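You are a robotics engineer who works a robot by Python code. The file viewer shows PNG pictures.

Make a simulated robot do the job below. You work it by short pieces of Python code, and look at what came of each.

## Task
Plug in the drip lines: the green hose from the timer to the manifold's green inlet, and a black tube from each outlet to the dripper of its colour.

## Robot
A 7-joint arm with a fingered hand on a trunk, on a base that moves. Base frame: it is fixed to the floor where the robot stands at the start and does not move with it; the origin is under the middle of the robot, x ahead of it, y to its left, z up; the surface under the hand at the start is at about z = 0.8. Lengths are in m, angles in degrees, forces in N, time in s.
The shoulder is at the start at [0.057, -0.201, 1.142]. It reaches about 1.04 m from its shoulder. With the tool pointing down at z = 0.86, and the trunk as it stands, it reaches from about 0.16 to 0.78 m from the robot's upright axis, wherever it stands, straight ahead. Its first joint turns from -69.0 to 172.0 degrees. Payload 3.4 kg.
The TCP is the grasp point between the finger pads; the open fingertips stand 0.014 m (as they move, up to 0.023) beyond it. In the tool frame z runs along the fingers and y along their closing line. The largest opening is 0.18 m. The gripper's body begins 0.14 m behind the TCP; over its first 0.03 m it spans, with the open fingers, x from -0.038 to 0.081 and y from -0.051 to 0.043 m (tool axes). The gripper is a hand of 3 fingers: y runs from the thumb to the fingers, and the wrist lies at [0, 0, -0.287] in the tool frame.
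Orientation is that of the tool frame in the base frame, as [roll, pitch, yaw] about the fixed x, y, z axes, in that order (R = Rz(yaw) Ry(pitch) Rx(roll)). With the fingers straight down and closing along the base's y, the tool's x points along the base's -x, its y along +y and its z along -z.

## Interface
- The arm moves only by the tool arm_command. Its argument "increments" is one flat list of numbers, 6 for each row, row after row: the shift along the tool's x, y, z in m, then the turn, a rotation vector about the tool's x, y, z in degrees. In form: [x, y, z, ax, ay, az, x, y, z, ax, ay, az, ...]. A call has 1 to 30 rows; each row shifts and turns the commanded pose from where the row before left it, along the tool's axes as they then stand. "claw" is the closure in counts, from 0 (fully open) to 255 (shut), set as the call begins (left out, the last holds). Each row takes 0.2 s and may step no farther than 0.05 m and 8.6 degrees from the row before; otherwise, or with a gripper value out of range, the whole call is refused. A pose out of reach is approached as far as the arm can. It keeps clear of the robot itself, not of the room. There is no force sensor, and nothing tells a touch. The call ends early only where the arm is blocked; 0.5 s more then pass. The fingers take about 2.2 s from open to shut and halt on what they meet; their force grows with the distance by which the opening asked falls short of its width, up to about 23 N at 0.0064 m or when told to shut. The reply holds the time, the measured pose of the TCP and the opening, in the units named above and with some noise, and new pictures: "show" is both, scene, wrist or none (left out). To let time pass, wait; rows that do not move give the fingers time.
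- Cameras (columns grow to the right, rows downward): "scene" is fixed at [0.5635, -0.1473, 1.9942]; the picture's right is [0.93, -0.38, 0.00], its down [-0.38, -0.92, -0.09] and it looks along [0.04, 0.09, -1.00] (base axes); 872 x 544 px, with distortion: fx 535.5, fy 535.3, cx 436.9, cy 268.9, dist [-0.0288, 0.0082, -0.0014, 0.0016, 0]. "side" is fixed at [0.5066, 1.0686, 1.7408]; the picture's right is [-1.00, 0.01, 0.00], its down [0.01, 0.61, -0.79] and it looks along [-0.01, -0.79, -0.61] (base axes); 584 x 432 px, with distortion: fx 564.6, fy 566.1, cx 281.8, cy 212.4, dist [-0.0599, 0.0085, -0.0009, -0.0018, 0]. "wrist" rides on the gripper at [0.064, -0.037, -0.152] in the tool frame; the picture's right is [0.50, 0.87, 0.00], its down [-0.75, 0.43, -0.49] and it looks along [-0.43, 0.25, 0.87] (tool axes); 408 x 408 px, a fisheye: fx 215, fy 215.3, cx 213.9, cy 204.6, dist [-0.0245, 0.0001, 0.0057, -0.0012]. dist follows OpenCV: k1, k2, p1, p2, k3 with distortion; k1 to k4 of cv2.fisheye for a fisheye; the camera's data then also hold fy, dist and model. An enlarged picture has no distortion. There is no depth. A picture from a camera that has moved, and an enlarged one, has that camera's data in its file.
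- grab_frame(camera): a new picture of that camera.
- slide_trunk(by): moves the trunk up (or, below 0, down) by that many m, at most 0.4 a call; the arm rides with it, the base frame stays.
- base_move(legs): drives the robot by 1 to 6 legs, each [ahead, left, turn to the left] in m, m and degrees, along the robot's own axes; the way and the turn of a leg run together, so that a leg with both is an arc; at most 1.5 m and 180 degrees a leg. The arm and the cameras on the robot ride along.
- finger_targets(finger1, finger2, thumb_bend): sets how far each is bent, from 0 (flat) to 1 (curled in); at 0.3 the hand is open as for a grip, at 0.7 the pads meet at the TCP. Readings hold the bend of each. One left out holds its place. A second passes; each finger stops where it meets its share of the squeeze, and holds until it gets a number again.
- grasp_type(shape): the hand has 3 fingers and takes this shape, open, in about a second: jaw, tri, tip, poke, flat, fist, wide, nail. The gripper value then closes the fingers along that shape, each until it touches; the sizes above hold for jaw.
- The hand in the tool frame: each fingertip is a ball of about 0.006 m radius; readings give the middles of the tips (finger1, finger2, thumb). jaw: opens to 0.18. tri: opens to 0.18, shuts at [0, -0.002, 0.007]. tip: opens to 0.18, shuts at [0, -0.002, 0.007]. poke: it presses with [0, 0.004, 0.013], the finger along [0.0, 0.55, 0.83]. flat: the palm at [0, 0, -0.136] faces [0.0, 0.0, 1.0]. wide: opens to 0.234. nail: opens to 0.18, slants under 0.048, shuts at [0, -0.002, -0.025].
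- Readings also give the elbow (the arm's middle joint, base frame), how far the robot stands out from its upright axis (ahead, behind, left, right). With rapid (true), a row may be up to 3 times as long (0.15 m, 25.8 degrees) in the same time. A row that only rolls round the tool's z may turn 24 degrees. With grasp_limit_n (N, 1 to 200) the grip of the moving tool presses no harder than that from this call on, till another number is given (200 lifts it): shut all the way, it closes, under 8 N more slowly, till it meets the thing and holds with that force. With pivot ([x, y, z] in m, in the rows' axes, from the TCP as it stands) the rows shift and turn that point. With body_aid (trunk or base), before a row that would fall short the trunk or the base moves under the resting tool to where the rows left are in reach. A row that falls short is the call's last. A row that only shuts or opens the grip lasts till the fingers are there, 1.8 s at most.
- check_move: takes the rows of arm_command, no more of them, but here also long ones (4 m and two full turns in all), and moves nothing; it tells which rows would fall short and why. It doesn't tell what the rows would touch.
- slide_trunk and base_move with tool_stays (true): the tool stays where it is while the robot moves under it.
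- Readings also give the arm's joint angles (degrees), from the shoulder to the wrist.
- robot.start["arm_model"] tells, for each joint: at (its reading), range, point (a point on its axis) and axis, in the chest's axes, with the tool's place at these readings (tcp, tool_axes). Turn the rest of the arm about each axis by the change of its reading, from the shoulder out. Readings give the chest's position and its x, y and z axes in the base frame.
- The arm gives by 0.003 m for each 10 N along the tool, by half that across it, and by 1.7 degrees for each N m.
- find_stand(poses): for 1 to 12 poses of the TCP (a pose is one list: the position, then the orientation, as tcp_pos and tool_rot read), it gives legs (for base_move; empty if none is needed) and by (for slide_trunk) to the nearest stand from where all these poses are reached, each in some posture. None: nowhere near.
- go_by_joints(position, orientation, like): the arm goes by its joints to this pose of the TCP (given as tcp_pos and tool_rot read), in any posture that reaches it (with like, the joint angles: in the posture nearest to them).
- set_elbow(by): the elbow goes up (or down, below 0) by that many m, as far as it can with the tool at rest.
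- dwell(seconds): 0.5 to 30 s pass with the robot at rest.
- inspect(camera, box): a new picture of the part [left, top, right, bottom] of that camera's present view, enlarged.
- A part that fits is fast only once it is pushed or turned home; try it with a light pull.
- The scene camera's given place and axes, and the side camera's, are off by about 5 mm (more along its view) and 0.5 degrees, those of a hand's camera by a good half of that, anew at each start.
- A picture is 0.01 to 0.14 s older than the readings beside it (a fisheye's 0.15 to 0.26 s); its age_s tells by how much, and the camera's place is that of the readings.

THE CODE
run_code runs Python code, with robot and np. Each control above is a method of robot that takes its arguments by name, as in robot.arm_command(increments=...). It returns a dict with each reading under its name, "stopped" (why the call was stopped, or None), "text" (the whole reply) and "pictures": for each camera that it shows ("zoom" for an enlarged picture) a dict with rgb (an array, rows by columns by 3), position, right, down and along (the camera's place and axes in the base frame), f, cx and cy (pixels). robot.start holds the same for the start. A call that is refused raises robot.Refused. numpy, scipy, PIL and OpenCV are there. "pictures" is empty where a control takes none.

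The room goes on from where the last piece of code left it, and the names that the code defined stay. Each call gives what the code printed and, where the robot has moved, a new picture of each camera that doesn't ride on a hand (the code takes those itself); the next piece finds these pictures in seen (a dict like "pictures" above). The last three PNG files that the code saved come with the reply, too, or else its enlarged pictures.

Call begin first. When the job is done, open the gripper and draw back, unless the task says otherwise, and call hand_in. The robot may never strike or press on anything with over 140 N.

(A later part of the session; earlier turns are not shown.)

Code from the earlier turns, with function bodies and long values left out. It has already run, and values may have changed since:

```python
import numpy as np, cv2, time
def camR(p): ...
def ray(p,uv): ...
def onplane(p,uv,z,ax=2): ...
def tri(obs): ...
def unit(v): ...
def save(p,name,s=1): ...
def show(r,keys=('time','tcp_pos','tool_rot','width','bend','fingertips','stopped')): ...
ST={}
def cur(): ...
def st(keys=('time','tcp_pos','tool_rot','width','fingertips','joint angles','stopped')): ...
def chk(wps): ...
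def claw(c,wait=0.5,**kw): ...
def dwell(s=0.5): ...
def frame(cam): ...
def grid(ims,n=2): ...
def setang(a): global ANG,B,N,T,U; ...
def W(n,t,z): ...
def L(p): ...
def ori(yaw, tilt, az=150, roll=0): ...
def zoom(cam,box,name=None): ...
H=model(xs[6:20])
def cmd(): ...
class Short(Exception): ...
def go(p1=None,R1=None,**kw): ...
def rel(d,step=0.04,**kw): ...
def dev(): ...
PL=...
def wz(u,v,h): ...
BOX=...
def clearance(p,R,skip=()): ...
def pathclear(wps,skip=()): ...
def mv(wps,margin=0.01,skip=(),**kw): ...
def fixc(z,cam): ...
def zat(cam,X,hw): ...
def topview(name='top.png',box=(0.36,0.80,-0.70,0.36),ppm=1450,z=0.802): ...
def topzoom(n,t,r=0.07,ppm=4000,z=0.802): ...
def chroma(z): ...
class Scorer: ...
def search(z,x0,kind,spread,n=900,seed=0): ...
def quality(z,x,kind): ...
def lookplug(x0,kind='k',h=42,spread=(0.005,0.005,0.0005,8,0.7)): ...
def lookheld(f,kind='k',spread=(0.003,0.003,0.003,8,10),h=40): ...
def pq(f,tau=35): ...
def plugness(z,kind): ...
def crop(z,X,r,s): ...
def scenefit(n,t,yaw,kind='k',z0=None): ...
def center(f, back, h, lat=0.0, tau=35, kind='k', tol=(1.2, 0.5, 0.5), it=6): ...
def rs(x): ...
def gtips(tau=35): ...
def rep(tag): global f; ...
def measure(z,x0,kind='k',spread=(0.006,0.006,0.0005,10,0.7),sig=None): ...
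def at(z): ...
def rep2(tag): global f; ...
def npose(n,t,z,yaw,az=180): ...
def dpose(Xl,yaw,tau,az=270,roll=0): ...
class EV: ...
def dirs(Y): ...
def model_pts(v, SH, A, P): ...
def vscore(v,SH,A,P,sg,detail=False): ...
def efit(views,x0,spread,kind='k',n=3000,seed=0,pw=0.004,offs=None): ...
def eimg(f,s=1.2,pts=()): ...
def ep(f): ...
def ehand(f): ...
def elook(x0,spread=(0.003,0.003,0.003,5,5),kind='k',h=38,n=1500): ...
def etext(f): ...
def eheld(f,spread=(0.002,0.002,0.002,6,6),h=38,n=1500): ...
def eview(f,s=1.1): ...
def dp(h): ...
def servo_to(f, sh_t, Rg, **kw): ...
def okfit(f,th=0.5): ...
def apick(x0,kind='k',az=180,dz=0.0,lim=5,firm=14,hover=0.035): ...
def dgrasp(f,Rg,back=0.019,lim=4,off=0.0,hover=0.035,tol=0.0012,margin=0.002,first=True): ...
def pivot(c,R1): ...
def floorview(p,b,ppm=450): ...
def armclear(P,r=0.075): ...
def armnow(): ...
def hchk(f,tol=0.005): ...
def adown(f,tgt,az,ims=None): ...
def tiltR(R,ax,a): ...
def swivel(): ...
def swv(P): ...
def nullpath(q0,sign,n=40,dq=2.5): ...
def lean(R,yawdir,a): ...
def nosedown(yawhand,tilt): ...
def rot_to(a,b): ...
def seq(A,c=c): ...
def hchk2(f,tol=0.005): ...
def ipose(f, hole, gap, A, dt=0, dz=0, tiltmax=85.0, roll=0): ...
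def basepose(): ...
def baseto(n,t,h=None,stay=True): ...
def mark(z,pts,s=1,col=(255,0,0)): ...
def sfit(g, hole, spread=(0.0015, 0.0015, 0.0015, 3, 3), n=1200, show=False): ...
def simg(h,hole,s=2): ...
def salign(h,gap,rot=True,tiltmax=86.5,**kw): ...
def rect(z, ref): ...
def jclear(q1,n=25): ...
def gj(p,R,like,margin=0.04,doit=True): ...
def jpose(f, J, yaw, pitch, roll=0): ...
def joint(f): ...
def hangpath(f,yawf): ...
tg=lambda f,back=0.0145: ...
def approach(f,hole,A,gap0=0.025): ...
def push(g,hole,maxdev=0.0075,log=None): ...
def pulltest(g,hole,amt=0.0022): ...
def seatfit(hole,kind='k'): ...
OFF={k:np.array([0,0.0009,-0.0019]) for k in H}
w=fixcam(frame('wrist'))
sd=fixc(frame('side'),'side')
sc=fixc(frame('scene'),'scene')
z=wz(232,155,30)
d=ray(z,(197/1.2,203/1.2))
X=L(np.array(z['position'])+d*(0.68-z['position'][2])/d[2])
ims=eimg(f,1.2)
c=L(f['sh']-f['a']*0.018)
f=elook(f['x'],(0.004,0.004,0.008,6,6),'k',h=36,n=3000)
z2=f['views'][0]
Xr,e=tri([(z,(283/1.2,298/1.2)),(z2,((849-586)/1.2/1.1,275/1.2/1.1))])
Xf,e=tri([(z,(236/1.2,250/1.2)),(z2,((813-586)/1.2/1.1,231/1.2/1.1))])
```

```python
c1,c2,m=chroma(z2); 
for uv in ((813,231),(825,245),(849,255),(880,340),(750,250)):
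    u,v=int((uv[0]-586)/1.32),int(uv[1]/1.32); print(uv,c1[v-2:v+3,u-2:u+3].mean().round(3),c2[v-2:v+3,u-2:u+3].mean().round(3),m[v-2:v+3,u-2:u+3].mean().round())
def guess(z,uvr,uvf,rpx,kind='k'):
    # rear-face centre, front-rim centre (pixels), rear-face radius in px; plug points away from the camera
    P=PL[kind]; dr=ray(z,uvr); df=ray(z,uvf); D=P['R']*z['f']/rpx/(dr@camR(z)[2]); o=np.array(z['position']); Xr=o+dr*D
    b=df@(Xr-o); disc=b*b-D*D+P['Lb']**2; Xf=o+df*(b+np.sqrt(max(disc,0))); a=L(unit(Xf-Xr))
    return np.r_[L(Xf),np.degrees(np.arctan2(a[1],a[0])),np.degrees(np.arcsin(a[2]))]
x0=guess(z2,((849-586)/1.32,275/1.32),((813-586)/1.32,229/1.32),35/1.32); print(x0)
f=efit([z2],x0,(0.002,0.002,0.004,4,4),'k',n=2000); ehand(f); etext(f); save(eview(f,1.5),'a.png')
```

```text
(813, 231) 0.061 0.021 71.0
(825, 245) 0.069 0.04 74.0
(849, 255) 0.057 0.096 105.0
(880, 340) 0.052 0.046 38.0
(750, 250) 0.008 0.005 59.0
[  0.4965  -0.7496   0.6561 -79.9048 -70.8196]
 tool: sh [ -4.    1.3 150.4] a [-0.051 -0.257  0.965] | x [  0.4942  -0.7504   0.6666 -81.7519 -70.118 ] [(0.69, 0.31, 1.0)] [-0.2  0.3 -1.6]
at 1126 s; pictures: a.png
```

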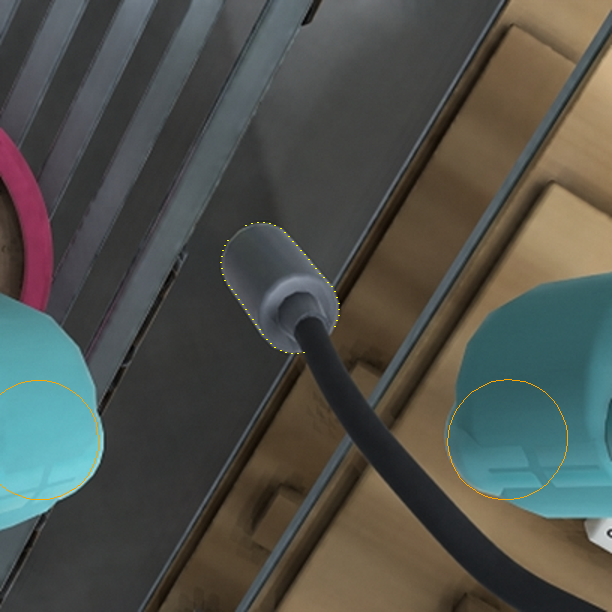

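```python
_EV0=EV
class EV(_EV0):
    def __init__(s,z,kind):
        _EV0.__init__(s,z,kind)
        if kind=='k' and 'pch' not in z:
            c1,c2,m=chroma(z); d2=np.maximum(np.maximum(0.035-c2,c2-0.13),0)
            s.col=np.exp(-0.5*(((c1-0.06)/0.045)**2+(d2/0.02)**2))*np.clip((m-42)/10,0,1)
claw(200)
c=L(f['sh']-f['a']*0.017); Rg=dpose(c,-86,9,270)[1]; print(c,clearance(*dpose(c,-86,9,270)))
tg=lambda f,back=0.0145: np.array([0,0,0.007])+Rg.T@f['a']*back
servo_to(f,tg(f)+Rg.T@(-U*0.06),Rg,margin=0.002,step=0.02); dwell(); f=elook(f['x'],(0.002,0.002,0.004,4,4),'k',h=36); etext(f); okfit(f); im0=eview(f)
f,ims=dgrasp(f,Rg,back=0.0165,lim=4,first=True,hover=0.03,margin=0.001)
claw(255,grasp_limit_n=12); f=eheld(f,(0.002,0.002,0.002,6,6),h=38); etext(f); print(ST['fingertips']); ims.append(eview(f))
save(grid([im0]+ims),'a.png',1.1)
```

```text
[ 0.4934 -0.7447  0.6826] (0.0079, 'table', (-0.053, 0.03, -0.07))
 tool: sh [ 0.8  6.8 76.6] a [-0.031 -0.168  0.985] | x [  0.4931  -0.7498   0.6722 -81.0426 -71.2786] [(0.73, 0.84, 1.0)] [-0.1 -0.5  1.1]
 tool: sh [-1.1  2.4 50.7] a [-0.033 -0.165  0.986] | x [  0.4933  -0.7503   0.6735 -81.0271 -71.3565] [(0.74, 0.87, 1.0)] [ 0.1 -0.4  0.2]
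 tool: sh [-0.5 -1.8 24. ] a [-0.038 -0.167  0.985] | x [  0.4933  -0.7497   0.6736 -79.9149 -71.3174] [(0.73, 0.83, 1.0)] [ 0.7 -1.1  0.3]
 tool: sh [ 1.  -3.5 23.7] a [ 0.006 -0.163  0.987] | x [  0.4918  -0.7515   0.6743 -87.7834 -71.6866] [(0.53, 0.57, 0.56)] [ 0.7 -1.2  0.4]
  held [[0.0099, 0.0066, 0.007], [-0.0101, 0.0052, 0.0073], [-0.0002, -0.0115, 0.0061]]
 tool: sh [ 1.  -3.3 23. ] a [-0.007 -0.145  0.989] | x [  0.4918  -0.7511   0.675  -85.3247 -72.7352] [(0.52, 0.59, 0.52)] [ 0.7 -1.2  0.3]
[[0.0097, 0.0049, 0.0068], [-0.0088, 0.0057, 0.0071], [0.0003, -0.011, 0.0062]]
at 1136 s; pictures: scene, side, a.png
```

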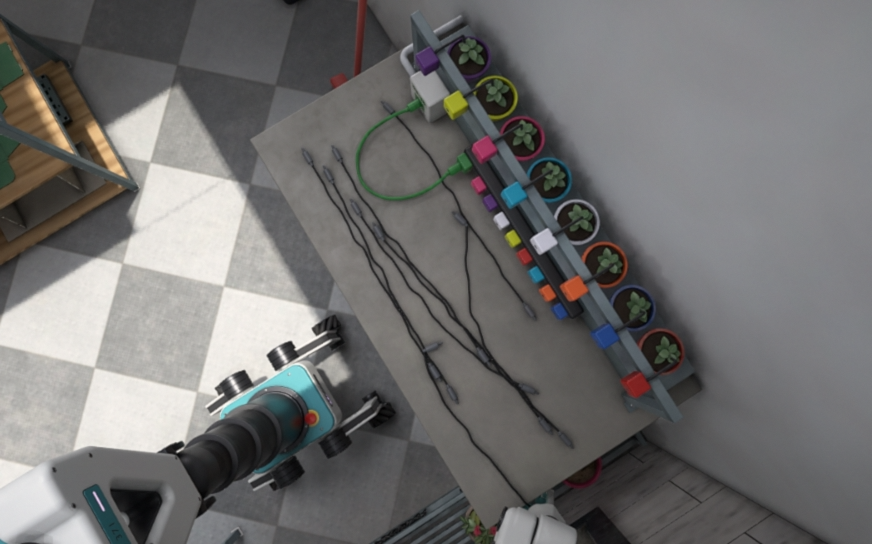

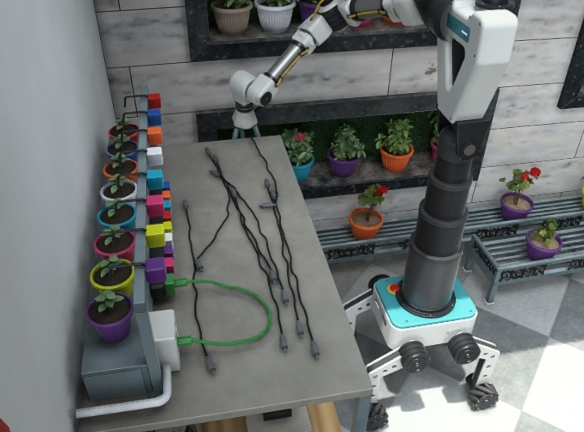

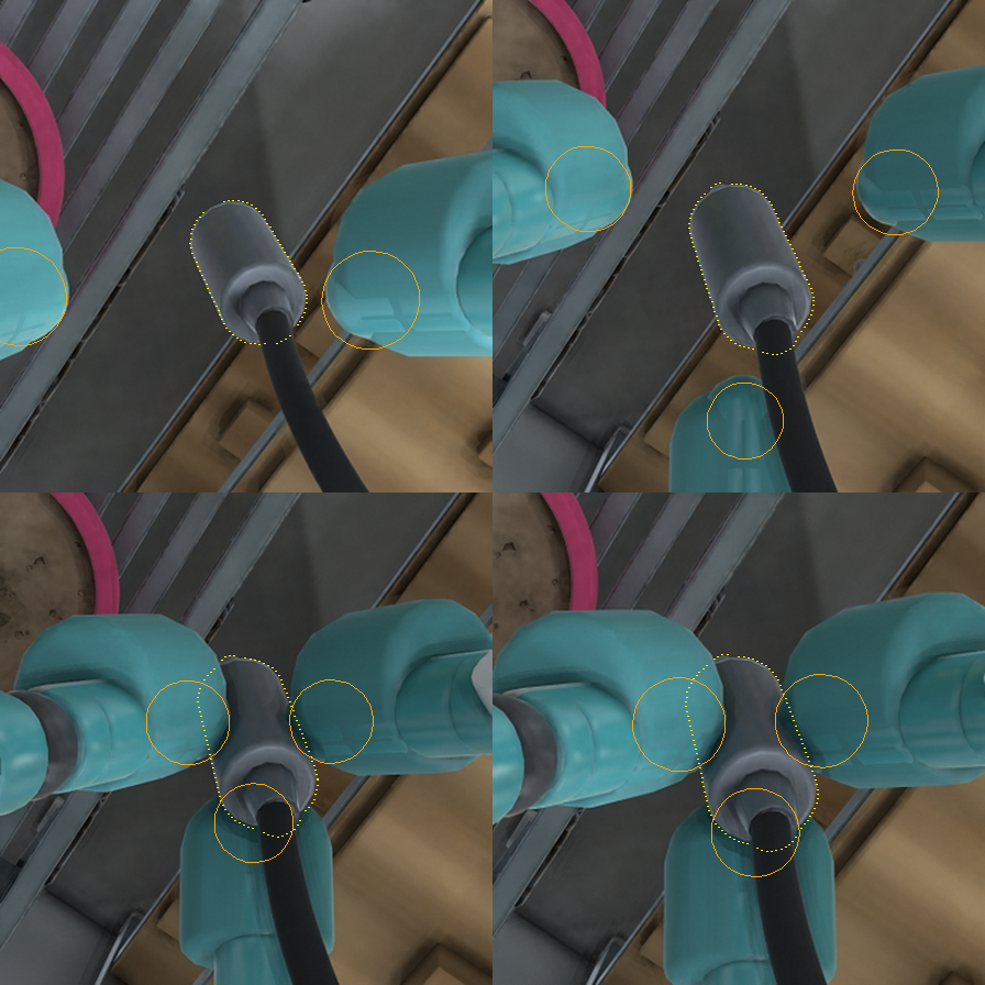

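```python
def hk(f,tol=0.006):
    # light check: fingers still on the plug, plus a wrist fit
    T_=np.array(ST['fingertips']); gap=np.linalg.norm(T_[0,:2]-T_[1,:2])+np.linalg.norm(T_[0,:2]-T_[2,:2])+np.linalg.norm(T_[1,:2]-T_[2,:2])
    s0=f['sh_t'].copy(); h=eheld(f,(0.0012,0.0012,0.0015,4,4),h=38,n=600)
    print('   tri',round(gap*1000,1),'sh',(h['sh_t']*1000).round(1),'a',h['a_t'].round(2),h['q'][0],dev())
    if gap<0.045: save(eview(h,1.5),'bad.png'); save(frame('wrist'),'b.png',2); raise Short('lost')
    if h['q'][0][0]>0.45 and np.linalg.norm(h['sh_t']-s0)<tol: return h
    return f
def amv(wp,**kw):
    r=mv(wp,**kw); a=armnow()
    if a[0][0]<0.0: print('ARM',a)
    return r
s=[dpose((0.493,-0.757,0.77),-86,22,270),dpose((0.495,-0.77,0.88),-75,48,270),dpose((0.52,-0.74,1.08),-45,72,270),dpose((0.55,-0.67,1.29),-15,82,270)]
print(chk(s),pathclear(s))
for wp in s:
    amv(wp,step=0.02,astep=5,free=False,margin=0.002); f=hk(f); print(armnow())
```

```text
every row is in reach
fingertips at the last pose, as now bent (base frame): [[0.653, -0.578, 1.285], [0.655, -0.56, 1.285], [0.655, -0.569, 1.301]] (0.0103, 'table', (-0.046, 0.027, -0.07))
   tri 55.5 sh [ 1.1 -3.2 22.9] a [-0.01 -0.12  0.99] (0.43, 0.61, 0.51) [-2.  -2.4  0.8]
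((0.152, 'rwall', 'fore'), array([-0.004, -0.449,  1.292]), array([ 0.173, -0.778,  1.197]), [63.8, 63.6, -95.6, 97.5, 53.9, -76.4, -48.5])
   tri 56.2 sh [ 1.  -3.  23.3] a [-0.01 -0.14  0.99] (0.5, 0.6, 0.52) [-0.  -2.4  1.8]
((0.15, 'rwall', 'fore'), array([-0.003, -0.448,  1.294]), array([ 0.175, -0.78 ,  1.21 ]), [67.9, 64.2, -102.4, 111.9, 30.7, -97.7, -44.4])
   tri 56.2 sh [ 1.3 -2.6 23.9] a [ 0.02 -0.14  0.99] (0.51, 0.35, 0.51) [-1.1 -2.4 -0.5]
((0.11, 'rwall', 'upper'), array([-0.006, -0.45 ,  1.295]), array([ 0.096, -0.82 ,  1.253]), [73.9, 78.3, -106.4, 132.8, -4.4, -97.2, -65.4])
   tri 54.7 sh [ 1.6 -2.4 24.4] a [ 0.03 -0.14  0.99] (0.53, 0.65, 0.52) [-2.1 -2.2  1.7]
((0.095, 'rwall', 'fore'), array([-0.006, -0.449,  1.291]), array([-0.008, -0.835,  1.29 ]), [85.0, 95.3, -89.5, 142.8, 2.8, -62.2, -90.1])
at 1147 s; pictures: scene, side, 2290_zoom.png, 2294_zoom.png, 2298_zoom.png
```

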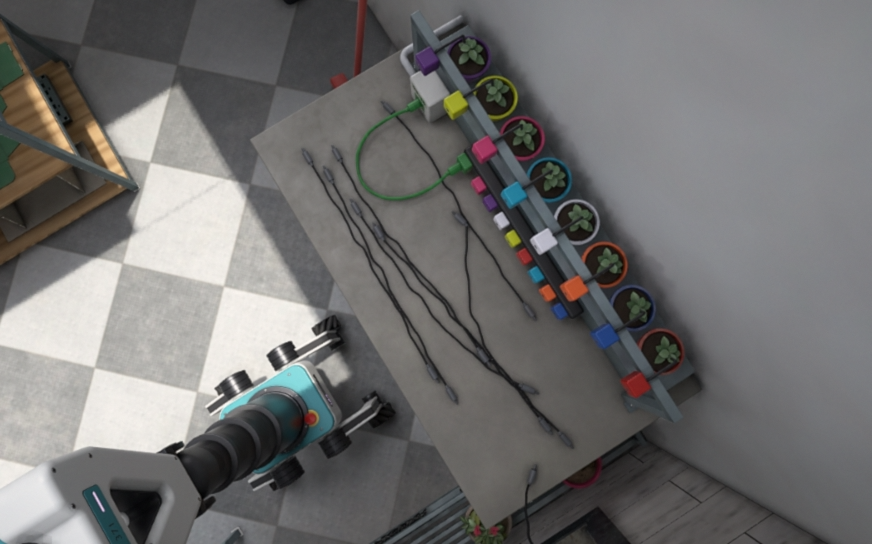

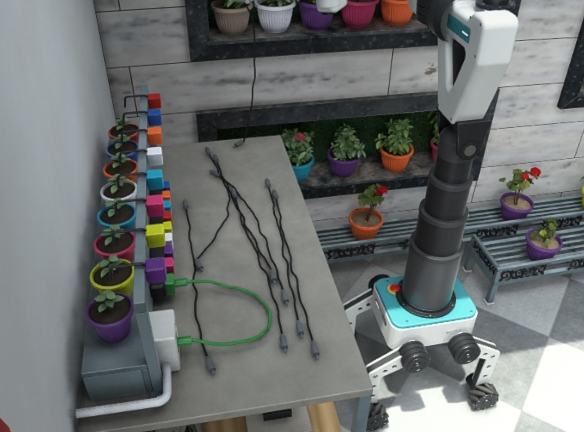

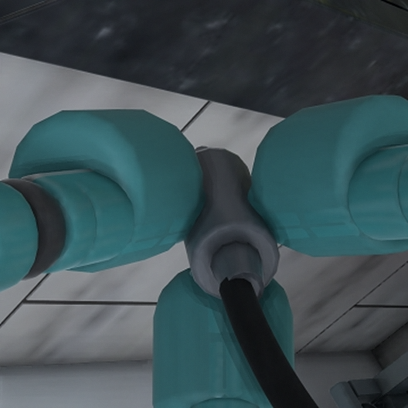

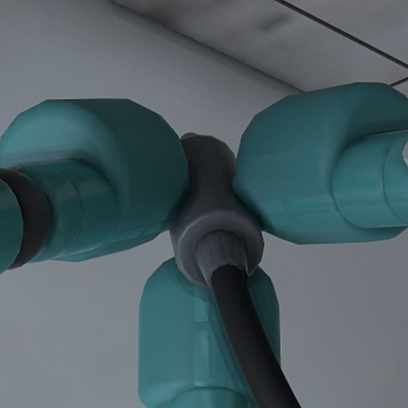

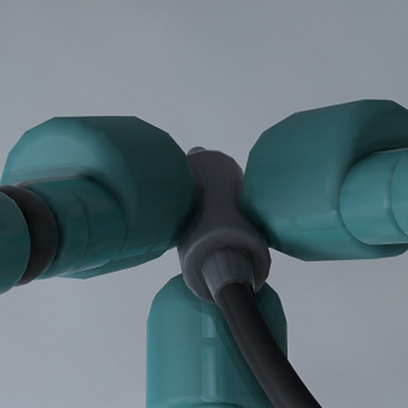

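```python
amv([dpose((0.58,-0.52,1.24),-10,82,270),dpose((0.62,-0.33,1.13),-5,82,270)],step=0.02,astep=5,free=False); f=hk(f); print(armnow())
baseto(-0.03,0.08); f=hk(f); print(armnow())
amv([dpose((0.66,-0.18,0.99),0,82,270),dpose((0.68,-0.07,0.89),0,82,270)],step=0.018,astep=5,free=False); f=hk(f); print(armnow())
```

```text
tri 54.6 sh [ 1.4 -2.7 24.7] a [ 0.06 -0.07  1.  ] (0.53, 0.63, 0.52) [-2.1 -0.7  3.6]
((0.277, 'rwall', 'upper'), array([-0.004, -0.447,  1.297]), array([ 0.321, -0.653,  1.276]), [90.2, 36.5, -122.5, 127.9, -10.0, -97.0, -63.4])
 base [-0.03   0.079  0.087] None tool moved [ 0.0011 -0.0014 -0.0011]
   tri 53.7 sh [ 1. -3. 25.] a [ 0.02 -0.1   0.99] (0.52, 0.65, 0.54) [0. 0. 0.]
((0.306, 'table', 'fore'), array([-0.007, -0.131,  1.292]), array([ 0.048, -0.513,  1.277]), [98.9, 86.0, -128.3, 120.9, -31.7, -45.1, -61.1])
   tri 55.0 sh [ 0.6 -2.3 25.6] a [-0.03 -0.12  0.99] (0.47, 0.55, 0.53) [-0.7 -1.4 -0.1]
((0.062, 'table', 'fore'), array([-0.007, -0.129,  1.293]), array([ 0.277, -0.343,  1.142]), [65.8, 37.9, -122.4, 92.1, -36.1, -72.0, -46.4])
at 1170 s; pictures: scene, side, 2303_zoom.png, 2306_zoom.png, 2310_zoom.png
```

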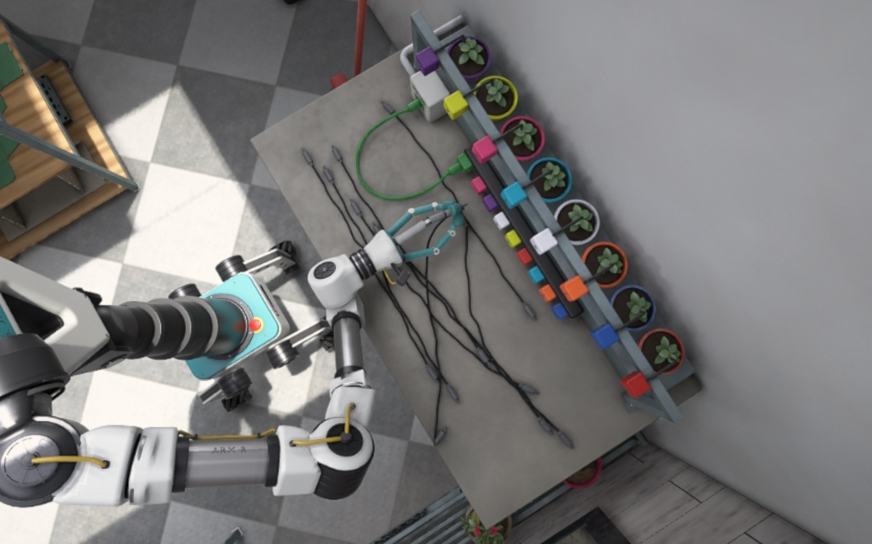

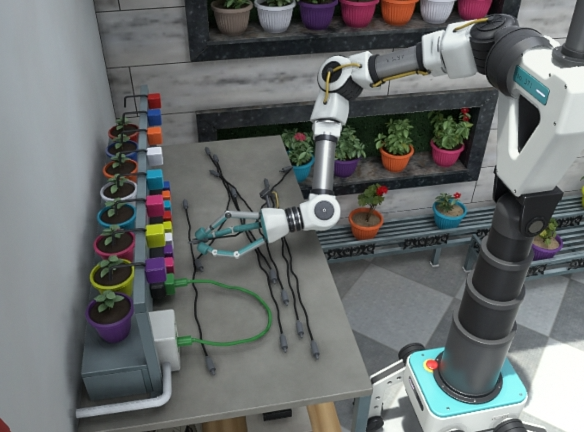

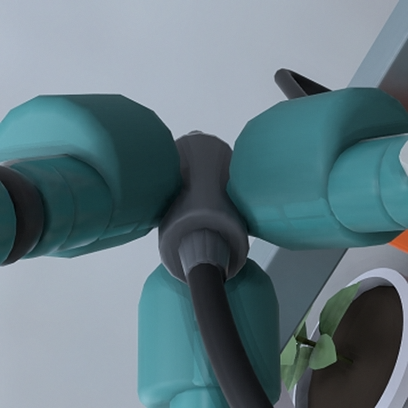

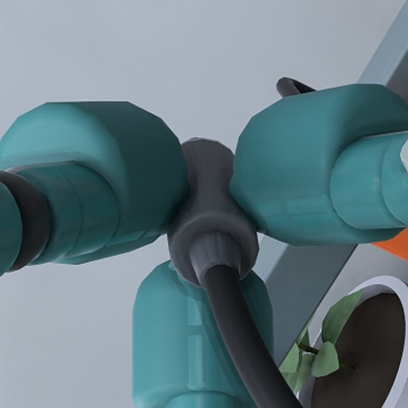

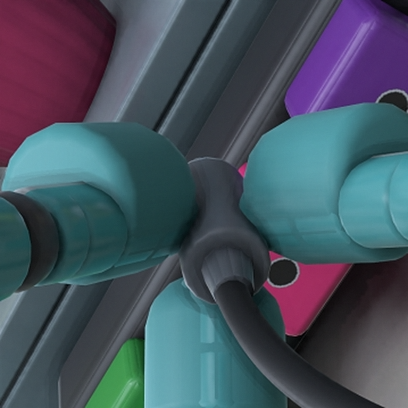

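```python
def sfit(g,hole,spread=(0.0015,0.0015,0.0015,3,3),n=1200):
    p,R=cur(); X=p+R@g['st']; a=L(R@g['at']); kind=g['kind']
    zs=zat('side',X,49); zc=zat('scene',X,73)
    vs=crop(zs,X-R@g['at']*0.008,110,1); vc=crop(zc,X-R@g['at']*0.008,120,1)
    if kind=='k': vs['pch']=(0.06,0.07,0); vc['pch']=(0.02,0.065,0)
    x0=np.r_[L(X),np.degrees(np.arctan2(a[1],a[0])),np.degrees(np.arcsin(a[2]))]
    h=efit([vs,vc],x0,spread,kind,n=n); h['st']=R.T@(h['sh']-p); h['at']=R.T@h['a']; h['zs']=zs; h['zc']=zc
    h['tip']=L(h['sh']+h['a']*PL[kind]['Ln']-H[hole])-OFF[hole]; h['she']=L(h['sh']-H[hole])-OFF[hole]
    print('  tip',(h['tip']*1000).round(1),'sh',(h['she']*1000).round(1),'ang',h['x'][3:].round(1),'tool',(h['st']*1000).round(1),h['q'],'dev',dev())
    return h
g=approach(f,'Mpink',270); ims=simg(g,'Mpink',2.4)
salign(g,0.012,tiltmax=85.0); dwell(); g=sfit(g,'Mpink'); print(ST['fingertips'],clearance(*cmd()),armnow())
save(grid(ims+simg(g,'Mpink',2.4)),'a.png',1.1)
```

```text
tip [-26.6   0.4  -2.1] sh [-38.2   0.5  -2.5] ang [-0.1  1.6] tool [ 0.3  3.  25.2] [(0.51, 0.63, 0.61), (0.43, 0.56, 0.62)] dev [-0.5  0.9  1. ]
  tip [-12.3  -0.2  -1. ] sh [-23.9  -0.3  -0.9] ang [ 0.3 -0.5] tool [-0.8  2.3 25.5] [(0.53, 0.59, 0.56), (0.43, 0.58, 0.63)] dev [-1.2 -0.4 -0.8]
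[[0.0092, 0.0059, 0.0069], [-0.0092, 0.0024, 0.006], [0.0002, -0.0106, 0.0065]] (0.0231, 'table', (0.0, 0.0, -0.16)) ((0.021, 'table', 'fore'), array([-0.005, -0.127,  1.294]), array([ 0.293, -0.292,  1.112]), [62.2, 29.6, -121.7, 80.2, -33.6, -70.8, -43.9])
at 1177 s; pictures: scene, side, a.png
```

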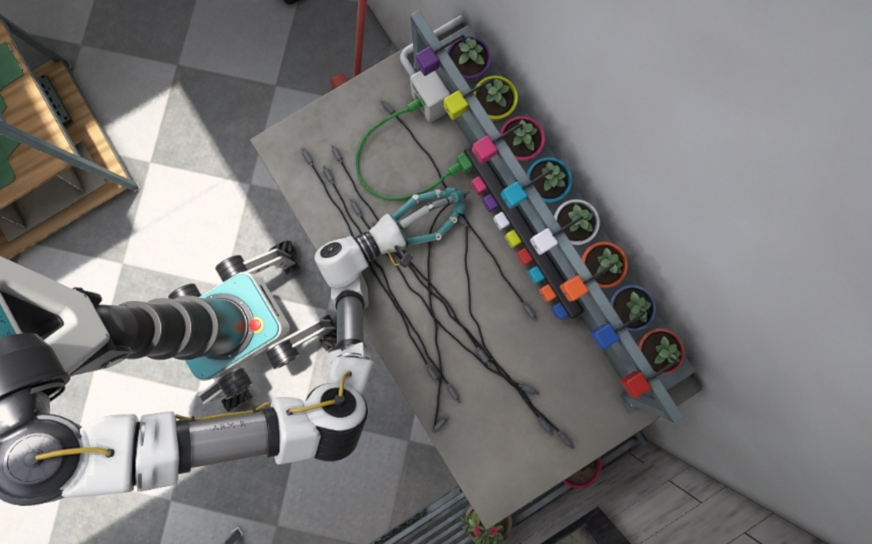

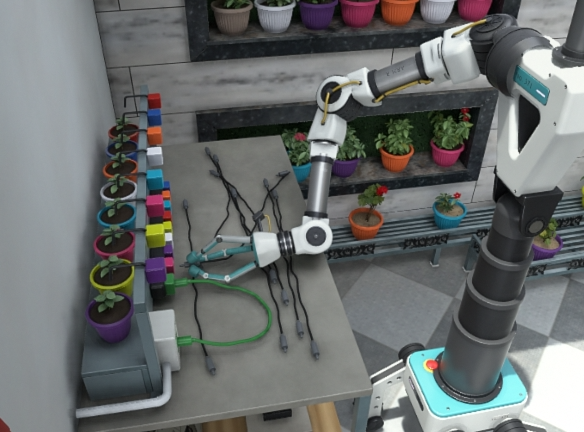

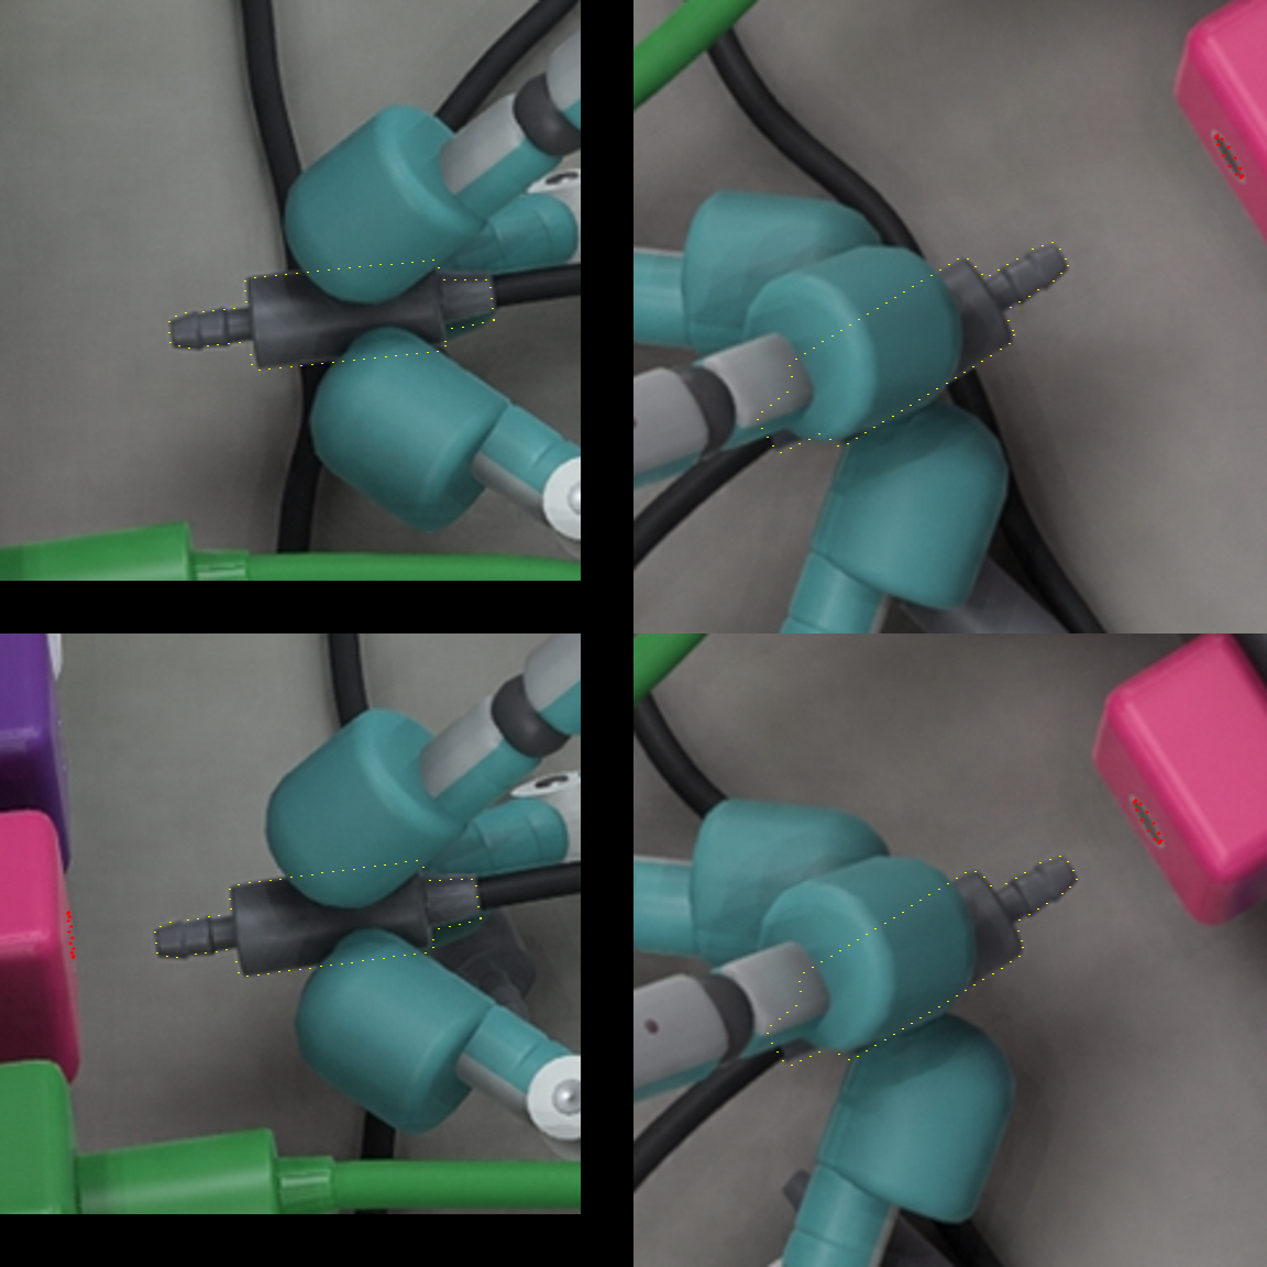

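```python
def push(g,hole,maxdev=0.0085,log=None):
    salign(g,0.003,rot=False,step=0.005); dwell(); g=sfit(g,hole)
    if np.abs(g['tip'][1:]).max()>0.0008: salign(g,0.002,rot=False,step=0.005); dwell(); g=sfit(g,hole)
    d0=dev()[0]
    salign(g,-0.004,rot=False,step=0.003); dwell(); g=sfit(g,hole)
    if log is not None: log.append(simg(g,hole,2))
    if g['tip'][0]<0.0012: print('  not entering'); return g
    for i in range(8):
        if g['she'][0]>0.0002 or (d0-dev()[0])/1000>maxdev: break
        rel([0.003,0,0],step=0.0015,free=False); dwell(); g=sfit(g,hole,(0.002,0.001,0.001,2,2))
    if log is not None: log.append(simg(g,hole,2))
    return g
log=[]; g=push(g,'Mpink',log=log); print(ST['fingertips'])
save(grid(sum(log,[])),'a.png',1.2)
```

```text
tip [-2.9  0.2  0.3] sh [-14.5   0.1   0.7] ang [ 0.9 -2.1] tool [-1.2  2.8 25.6] [(0.53, 0.57, 0.53), (0.41, 0.57, 0.65)] dev [-1.2 -0.7  0.3]
  tip [ 2.8 -0.5 -0.1] sh [-8.7 -0.4  0.8] ang [-0.5 -4.4] tool [-0.9  3.7 25.6] [(0.49, 0.5, 0.55), (0.38, 0.53, 0.63)] dev [-2.2 -0.7  1.5]
  tip [ 4.1 -0.5 -0.1] sh [-7.5 -0.5  0.3] ang [-0.1 -2.2] tool [-0.6  2.9 24.8] [(0.43, 0.5, 0.55), (0.37, 0.53, 0.63)] dev [-3.2 -0.4  0.2]
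  tip [ 6.2 -0.4 -0.6] sh [-5.3 -0.2  0.2] ang [-1.  -3.8] tool [ 0.   3.2 24.4] [(0.43, 0.5, 0.57), (0.37, 0.52, 0.65)] dev [-3.7  0.5  0.3]
  tip [ 7.3 -0.6 -0.5] sh [-4.3 -0.1 -0.1] ang [-2. -2.] tool [-0.1  2.6 23.7] [(0.43, 0.47, 0.55), (0.33, 0.48, 0.66)] dev [-5.   0.4 -0.6]
  tip [ 8.2 -0.5  0.1] sh [-3.4 -0.   0.2] ang [-2.4 -0.7] tool [ 0.5  3.1 22.9] [(0.45, 0.5, 0.53), (0.31, 0.45, 0.66)] dev [-6.1  1.1  0. ]
  tip [12.6 -0.9  0.2] sh [ 1.  -0.6  0.4] ang [-1.8 -1. ] tool [ 0.8  2.4 24.1] [(0.47, 0.46, 0.57), (0.33, 0.46, 0.66)] dev [-6.1  0.9 -0.2]
[[0.0083, 0.0082, 0.0066], [-0.0098, 0.0019, 0.0061], [0.0005, -0.0095, 0.0052]]
at 1191 s; pictures: scene, side, a.png
```

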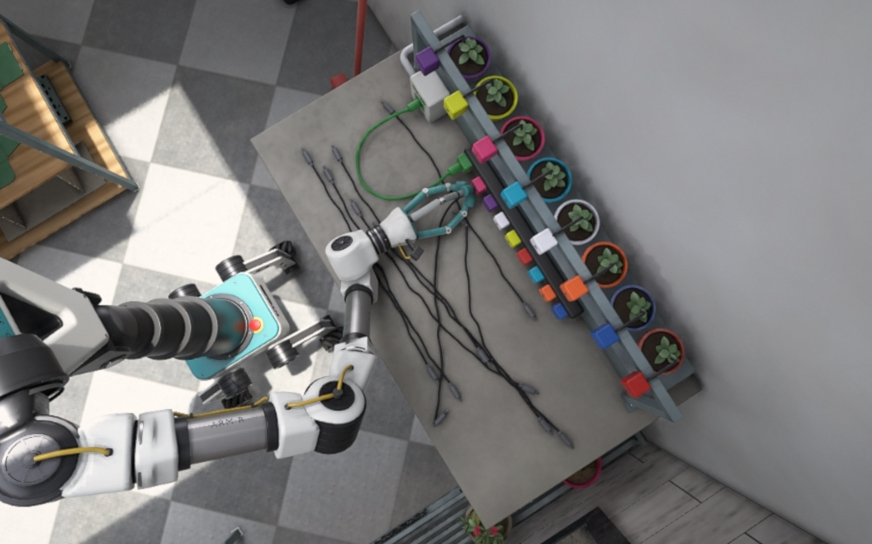

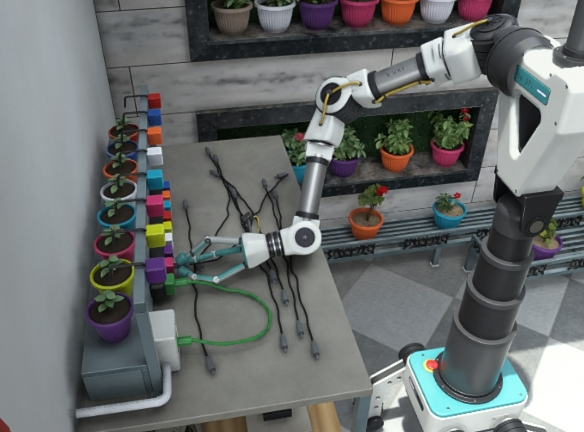

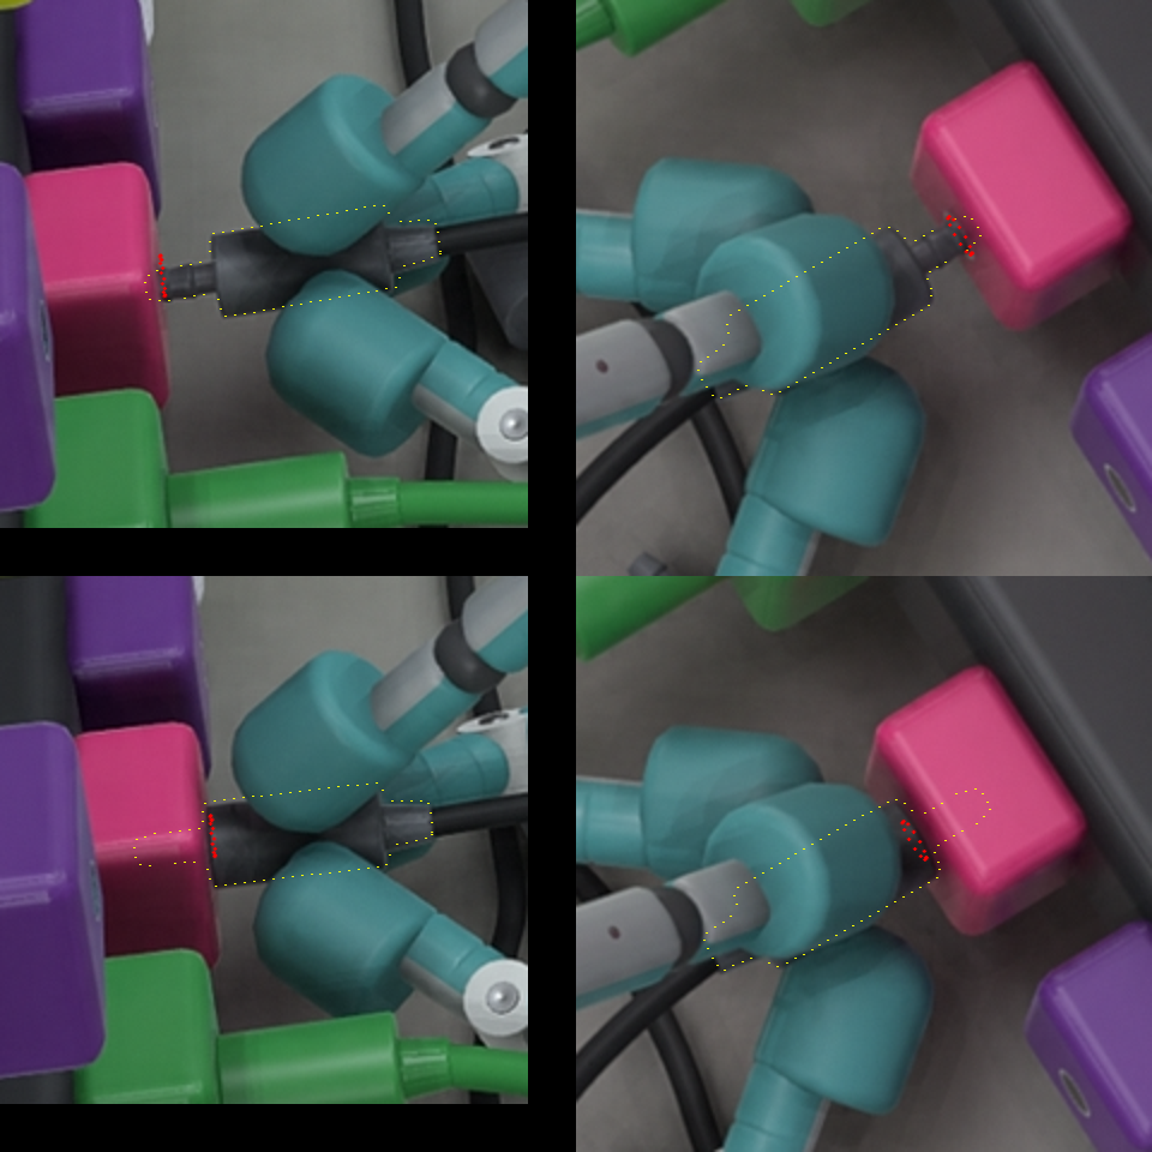

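```python
def finish(g,hole,up=0.07):
    rel([0.001,0,0],step=0.001,free=False); g=pulltest(g,hole)
    if g['she'][0]<-0.001: print('CAME OUT'); raise Short()
    claw(212)
    rel([-0.025,0,0.002],step=0.008,free=False); rel([-0.025,0,0.012],step=0.01,free=False); rel([-0.02,0,up],step=0.015,free=False)
    return g
def seatfit(hole,kind='k'):
    X=H[hole]; zs=zat('side',X-N*0.02,49); zc=zat('scene',X-N*0.02,73)
    vs=crop(zs,X-N*0.018,110,1); vc=crop(zc,X-N*0.018,110,1)
    if kind=='k': vs['pch']=(0.06,0.07,0); vc['pch']=(0.02,0.065,0)
    h=efit([vs,vc],np.r_[L(X)+OFF[hole]+[0.001,0,0],0,0],(0.002,0.001,0.001,2,2),kind,n=1500)
    print('seat',hole,((L(h['sh']-X)-OFF[hole])*1000).round(1),h['x'][3:].round(1),h['q']); return h
g=finish(g,'Mpink')
amv([dpose((0.62,-0.08,0.98),-30,65,270),dpose((0.50,-0.12,1.0),-70,30,270),dpose((0.42,-0.10,1.0),-90,0,270)],step=0.035)
h=seatfit('Mpink'); save(grid(simg(h,'Mpink',2.4)),'a.png')
topview('top.png',box=(0.33,0.8,-0.7,0.3),ppm=1500)
```

```text
tip [12.3 -1.   0.5] sh [ 0.7 -0.8  0.7] ang [-1.  -0.9] tool [ 0.2  3.  24.8] [(0.46, 0.43, 0.53), (0.34, 0.48, 0.65)] dev [1.9 0.  0.7]
seat Mpink [ 0.9 -0.5  0.4] [0.7 1. ] [(0.6, 0.81, 1.0), (0.53, 0.85, 1.0)]
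at 1204 s; pictures: scene, side, a.png, top.png
```

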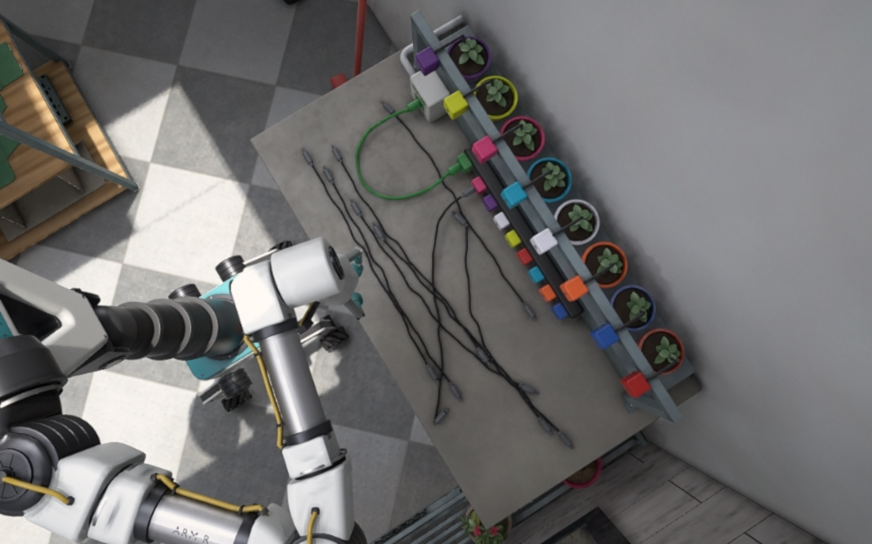

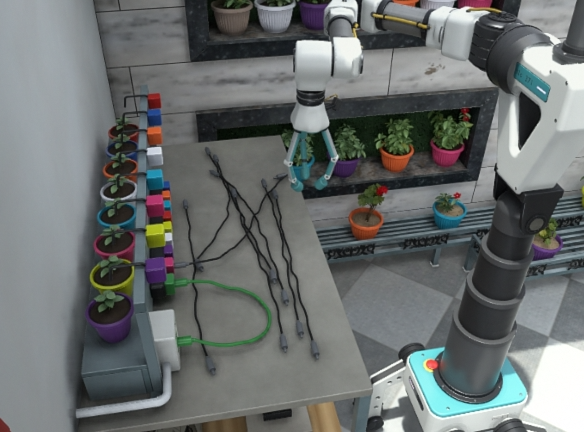

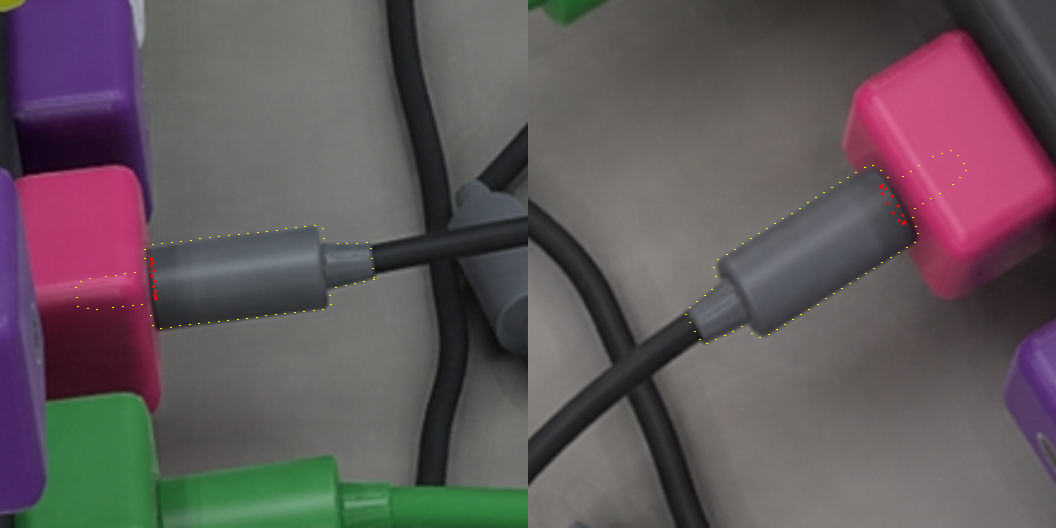

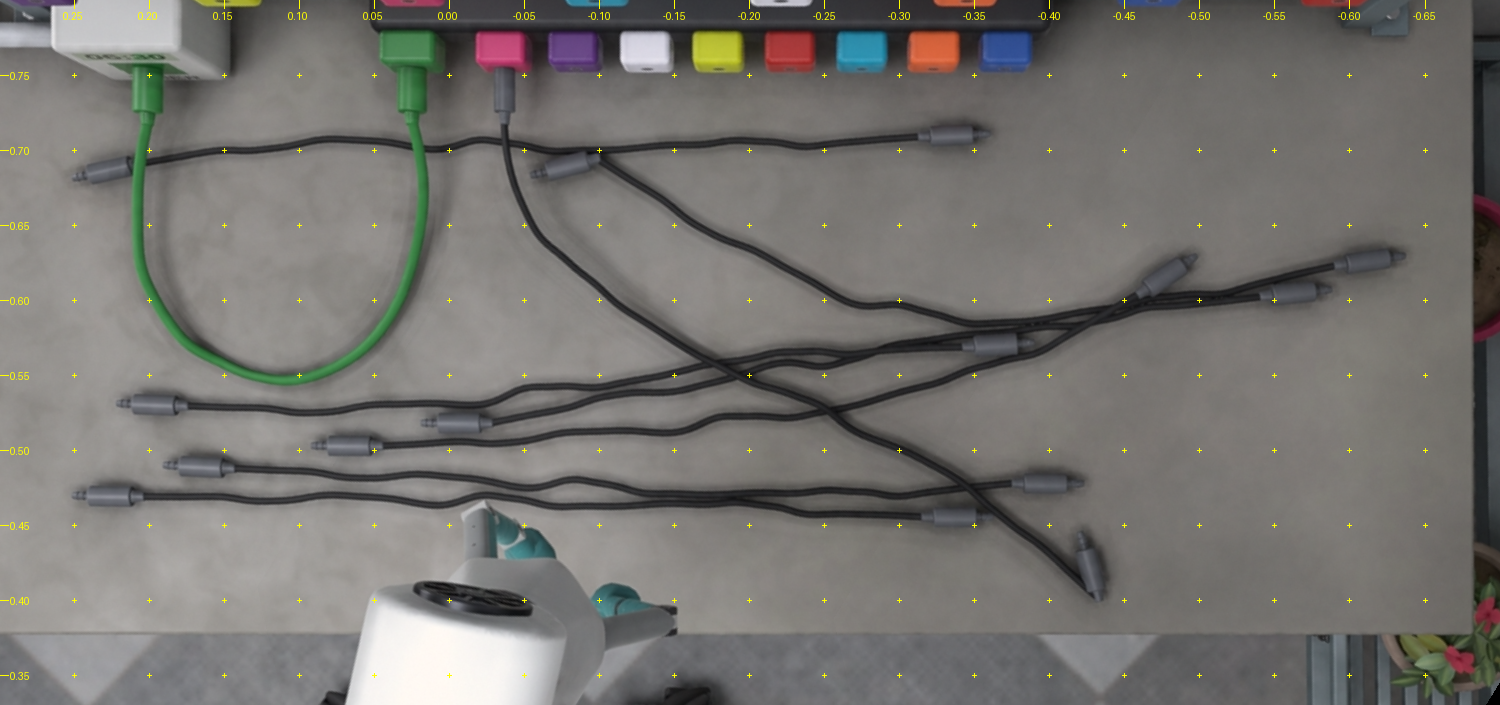

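```python
baseto(-0.08,-0.10,0,stay=False)
claw(150,grasp_limit_n=200); print(ST['fingertips'])
fs=scenefit(0.424,-0.427,17); print(fs['x'])
def tippose(i,X,yawdir):
    # upright hand; fingertip i (ball) at rack X; that finger points outward along yawdir
    az=(30,150,270)[i]; R=ori(yawdir,0,az); return W(*X)-R@np.array(ST['fingertips'][i]),R
x=fs['x']; J=x[:2]-0.0363*np.array([np.cos(np.radians(x[3])),np.sin(np.radians(x[3]))]); print(J)
def arcpt(J,psi,r,lat): 
    a=np.radians(psi); return J+r*np.array([np.cos(a),np.sin(a)])+lat*np.array([-np.sin(a),np.cos(a)])
P0=arcpt(J,x[3],0.047,0.014)
amv(tippose(0,(*P0,0.85),x[3]+80)); dwell(); print(armnow())
f=elook(x,(0.004,0.004,0.002,6,3),'k',h=42,n=2500); etext(f); save(eview(f,1.5),'a.png'); save(frame('wrist'),'b.png',1.6)
```

```text
base [-0.078 -0.101  0.087] None tool moved [-0.0504 -0.1701  0.0017]
[[0.0375, 0.0219, 0.0082], [-0.0372, 0.022, 0.0085], [-0.0005, -0.0424, 0.0071]]
[ 0.4343 -0.4234  0.8024 15.9294  0.0173]
[ 0.3994 -0.4334]
((0.241, 'drip6', 'fore'), array([-0.055, -0.307,  1.296]), array([ 0.139, -0.637,  1.245]), [77.2, 63.8, -95.8, 108.3, 78.1, -75.0, 10.6])
 tool: sh [33.7 10.4 54.7] a [-0.339  0.939 -0.05 ] | x [ 0.4358 -0.422   0.8018 16.3093  2.7907] [(0.53, 0.98, 1.0)] [ 3.7 -4.3 -0.4]
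at 1213 s; pictures: scene, side, a.png, b.png
```

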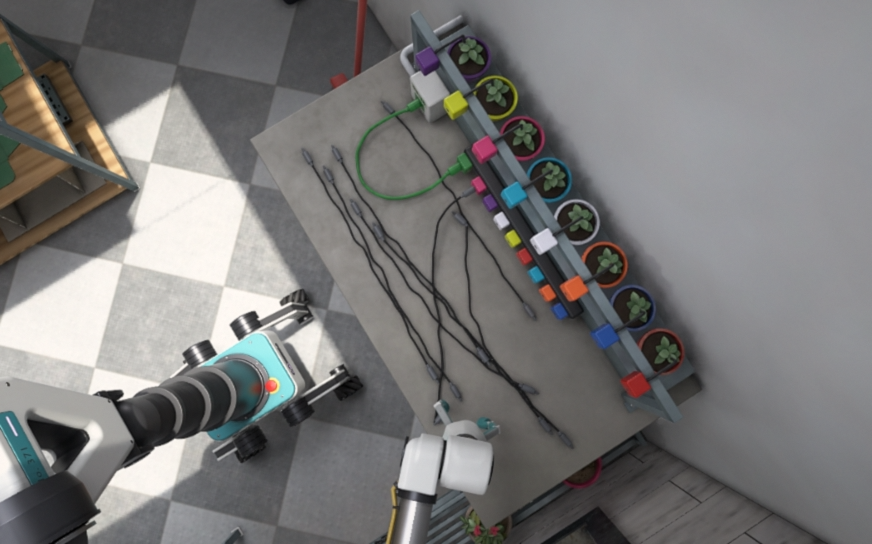

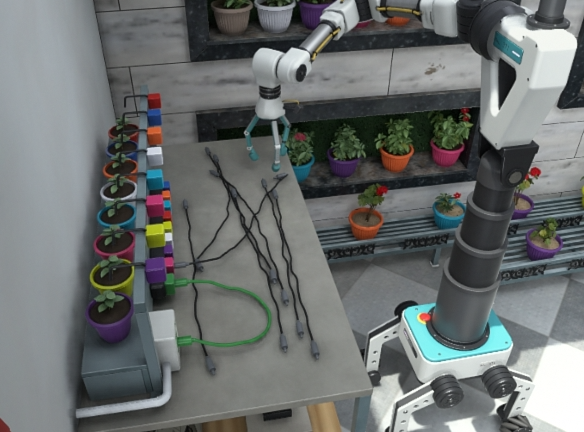

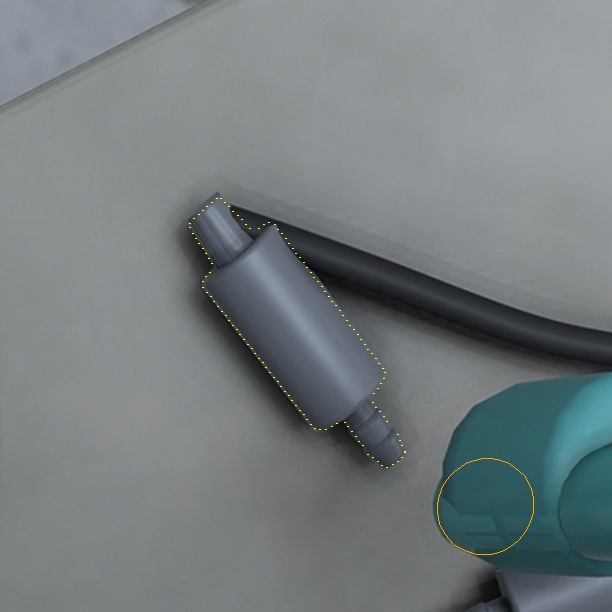

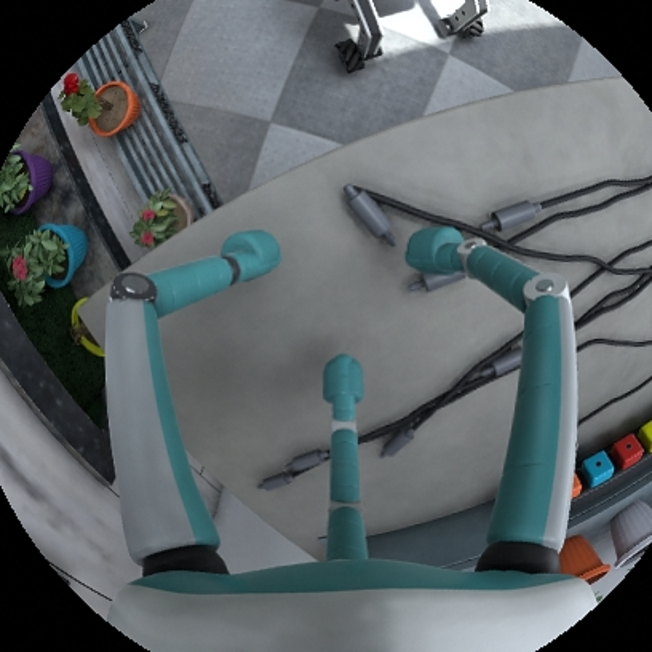

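```python
print(st())
print(J,psi,P0)
import dis
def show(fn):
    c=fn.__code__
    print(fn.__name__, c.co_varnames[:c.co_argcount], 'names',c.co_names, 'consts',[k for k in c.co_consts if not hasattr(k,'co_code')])
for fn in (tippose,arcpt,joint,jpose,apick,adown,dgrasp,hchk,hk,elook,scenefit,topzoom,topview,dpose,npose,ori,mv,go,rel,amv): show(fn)
topview()
w=frame('wrist'); save(w,'w.png',2)
```

```text
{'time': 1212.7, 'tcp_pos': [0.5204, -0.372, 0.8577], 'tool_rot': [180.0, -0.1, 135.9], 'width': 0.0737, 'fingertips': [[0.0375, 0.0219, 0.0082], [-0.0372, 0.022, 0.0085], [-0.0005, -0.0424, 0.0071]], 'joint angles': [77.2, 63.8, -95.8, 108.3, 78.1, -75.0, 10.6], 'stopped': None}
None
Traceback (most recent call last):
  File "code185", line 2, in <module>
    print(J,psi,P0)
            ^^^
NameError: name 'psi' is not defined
at 1213 s; pictures: none, as the robot has not moved
```

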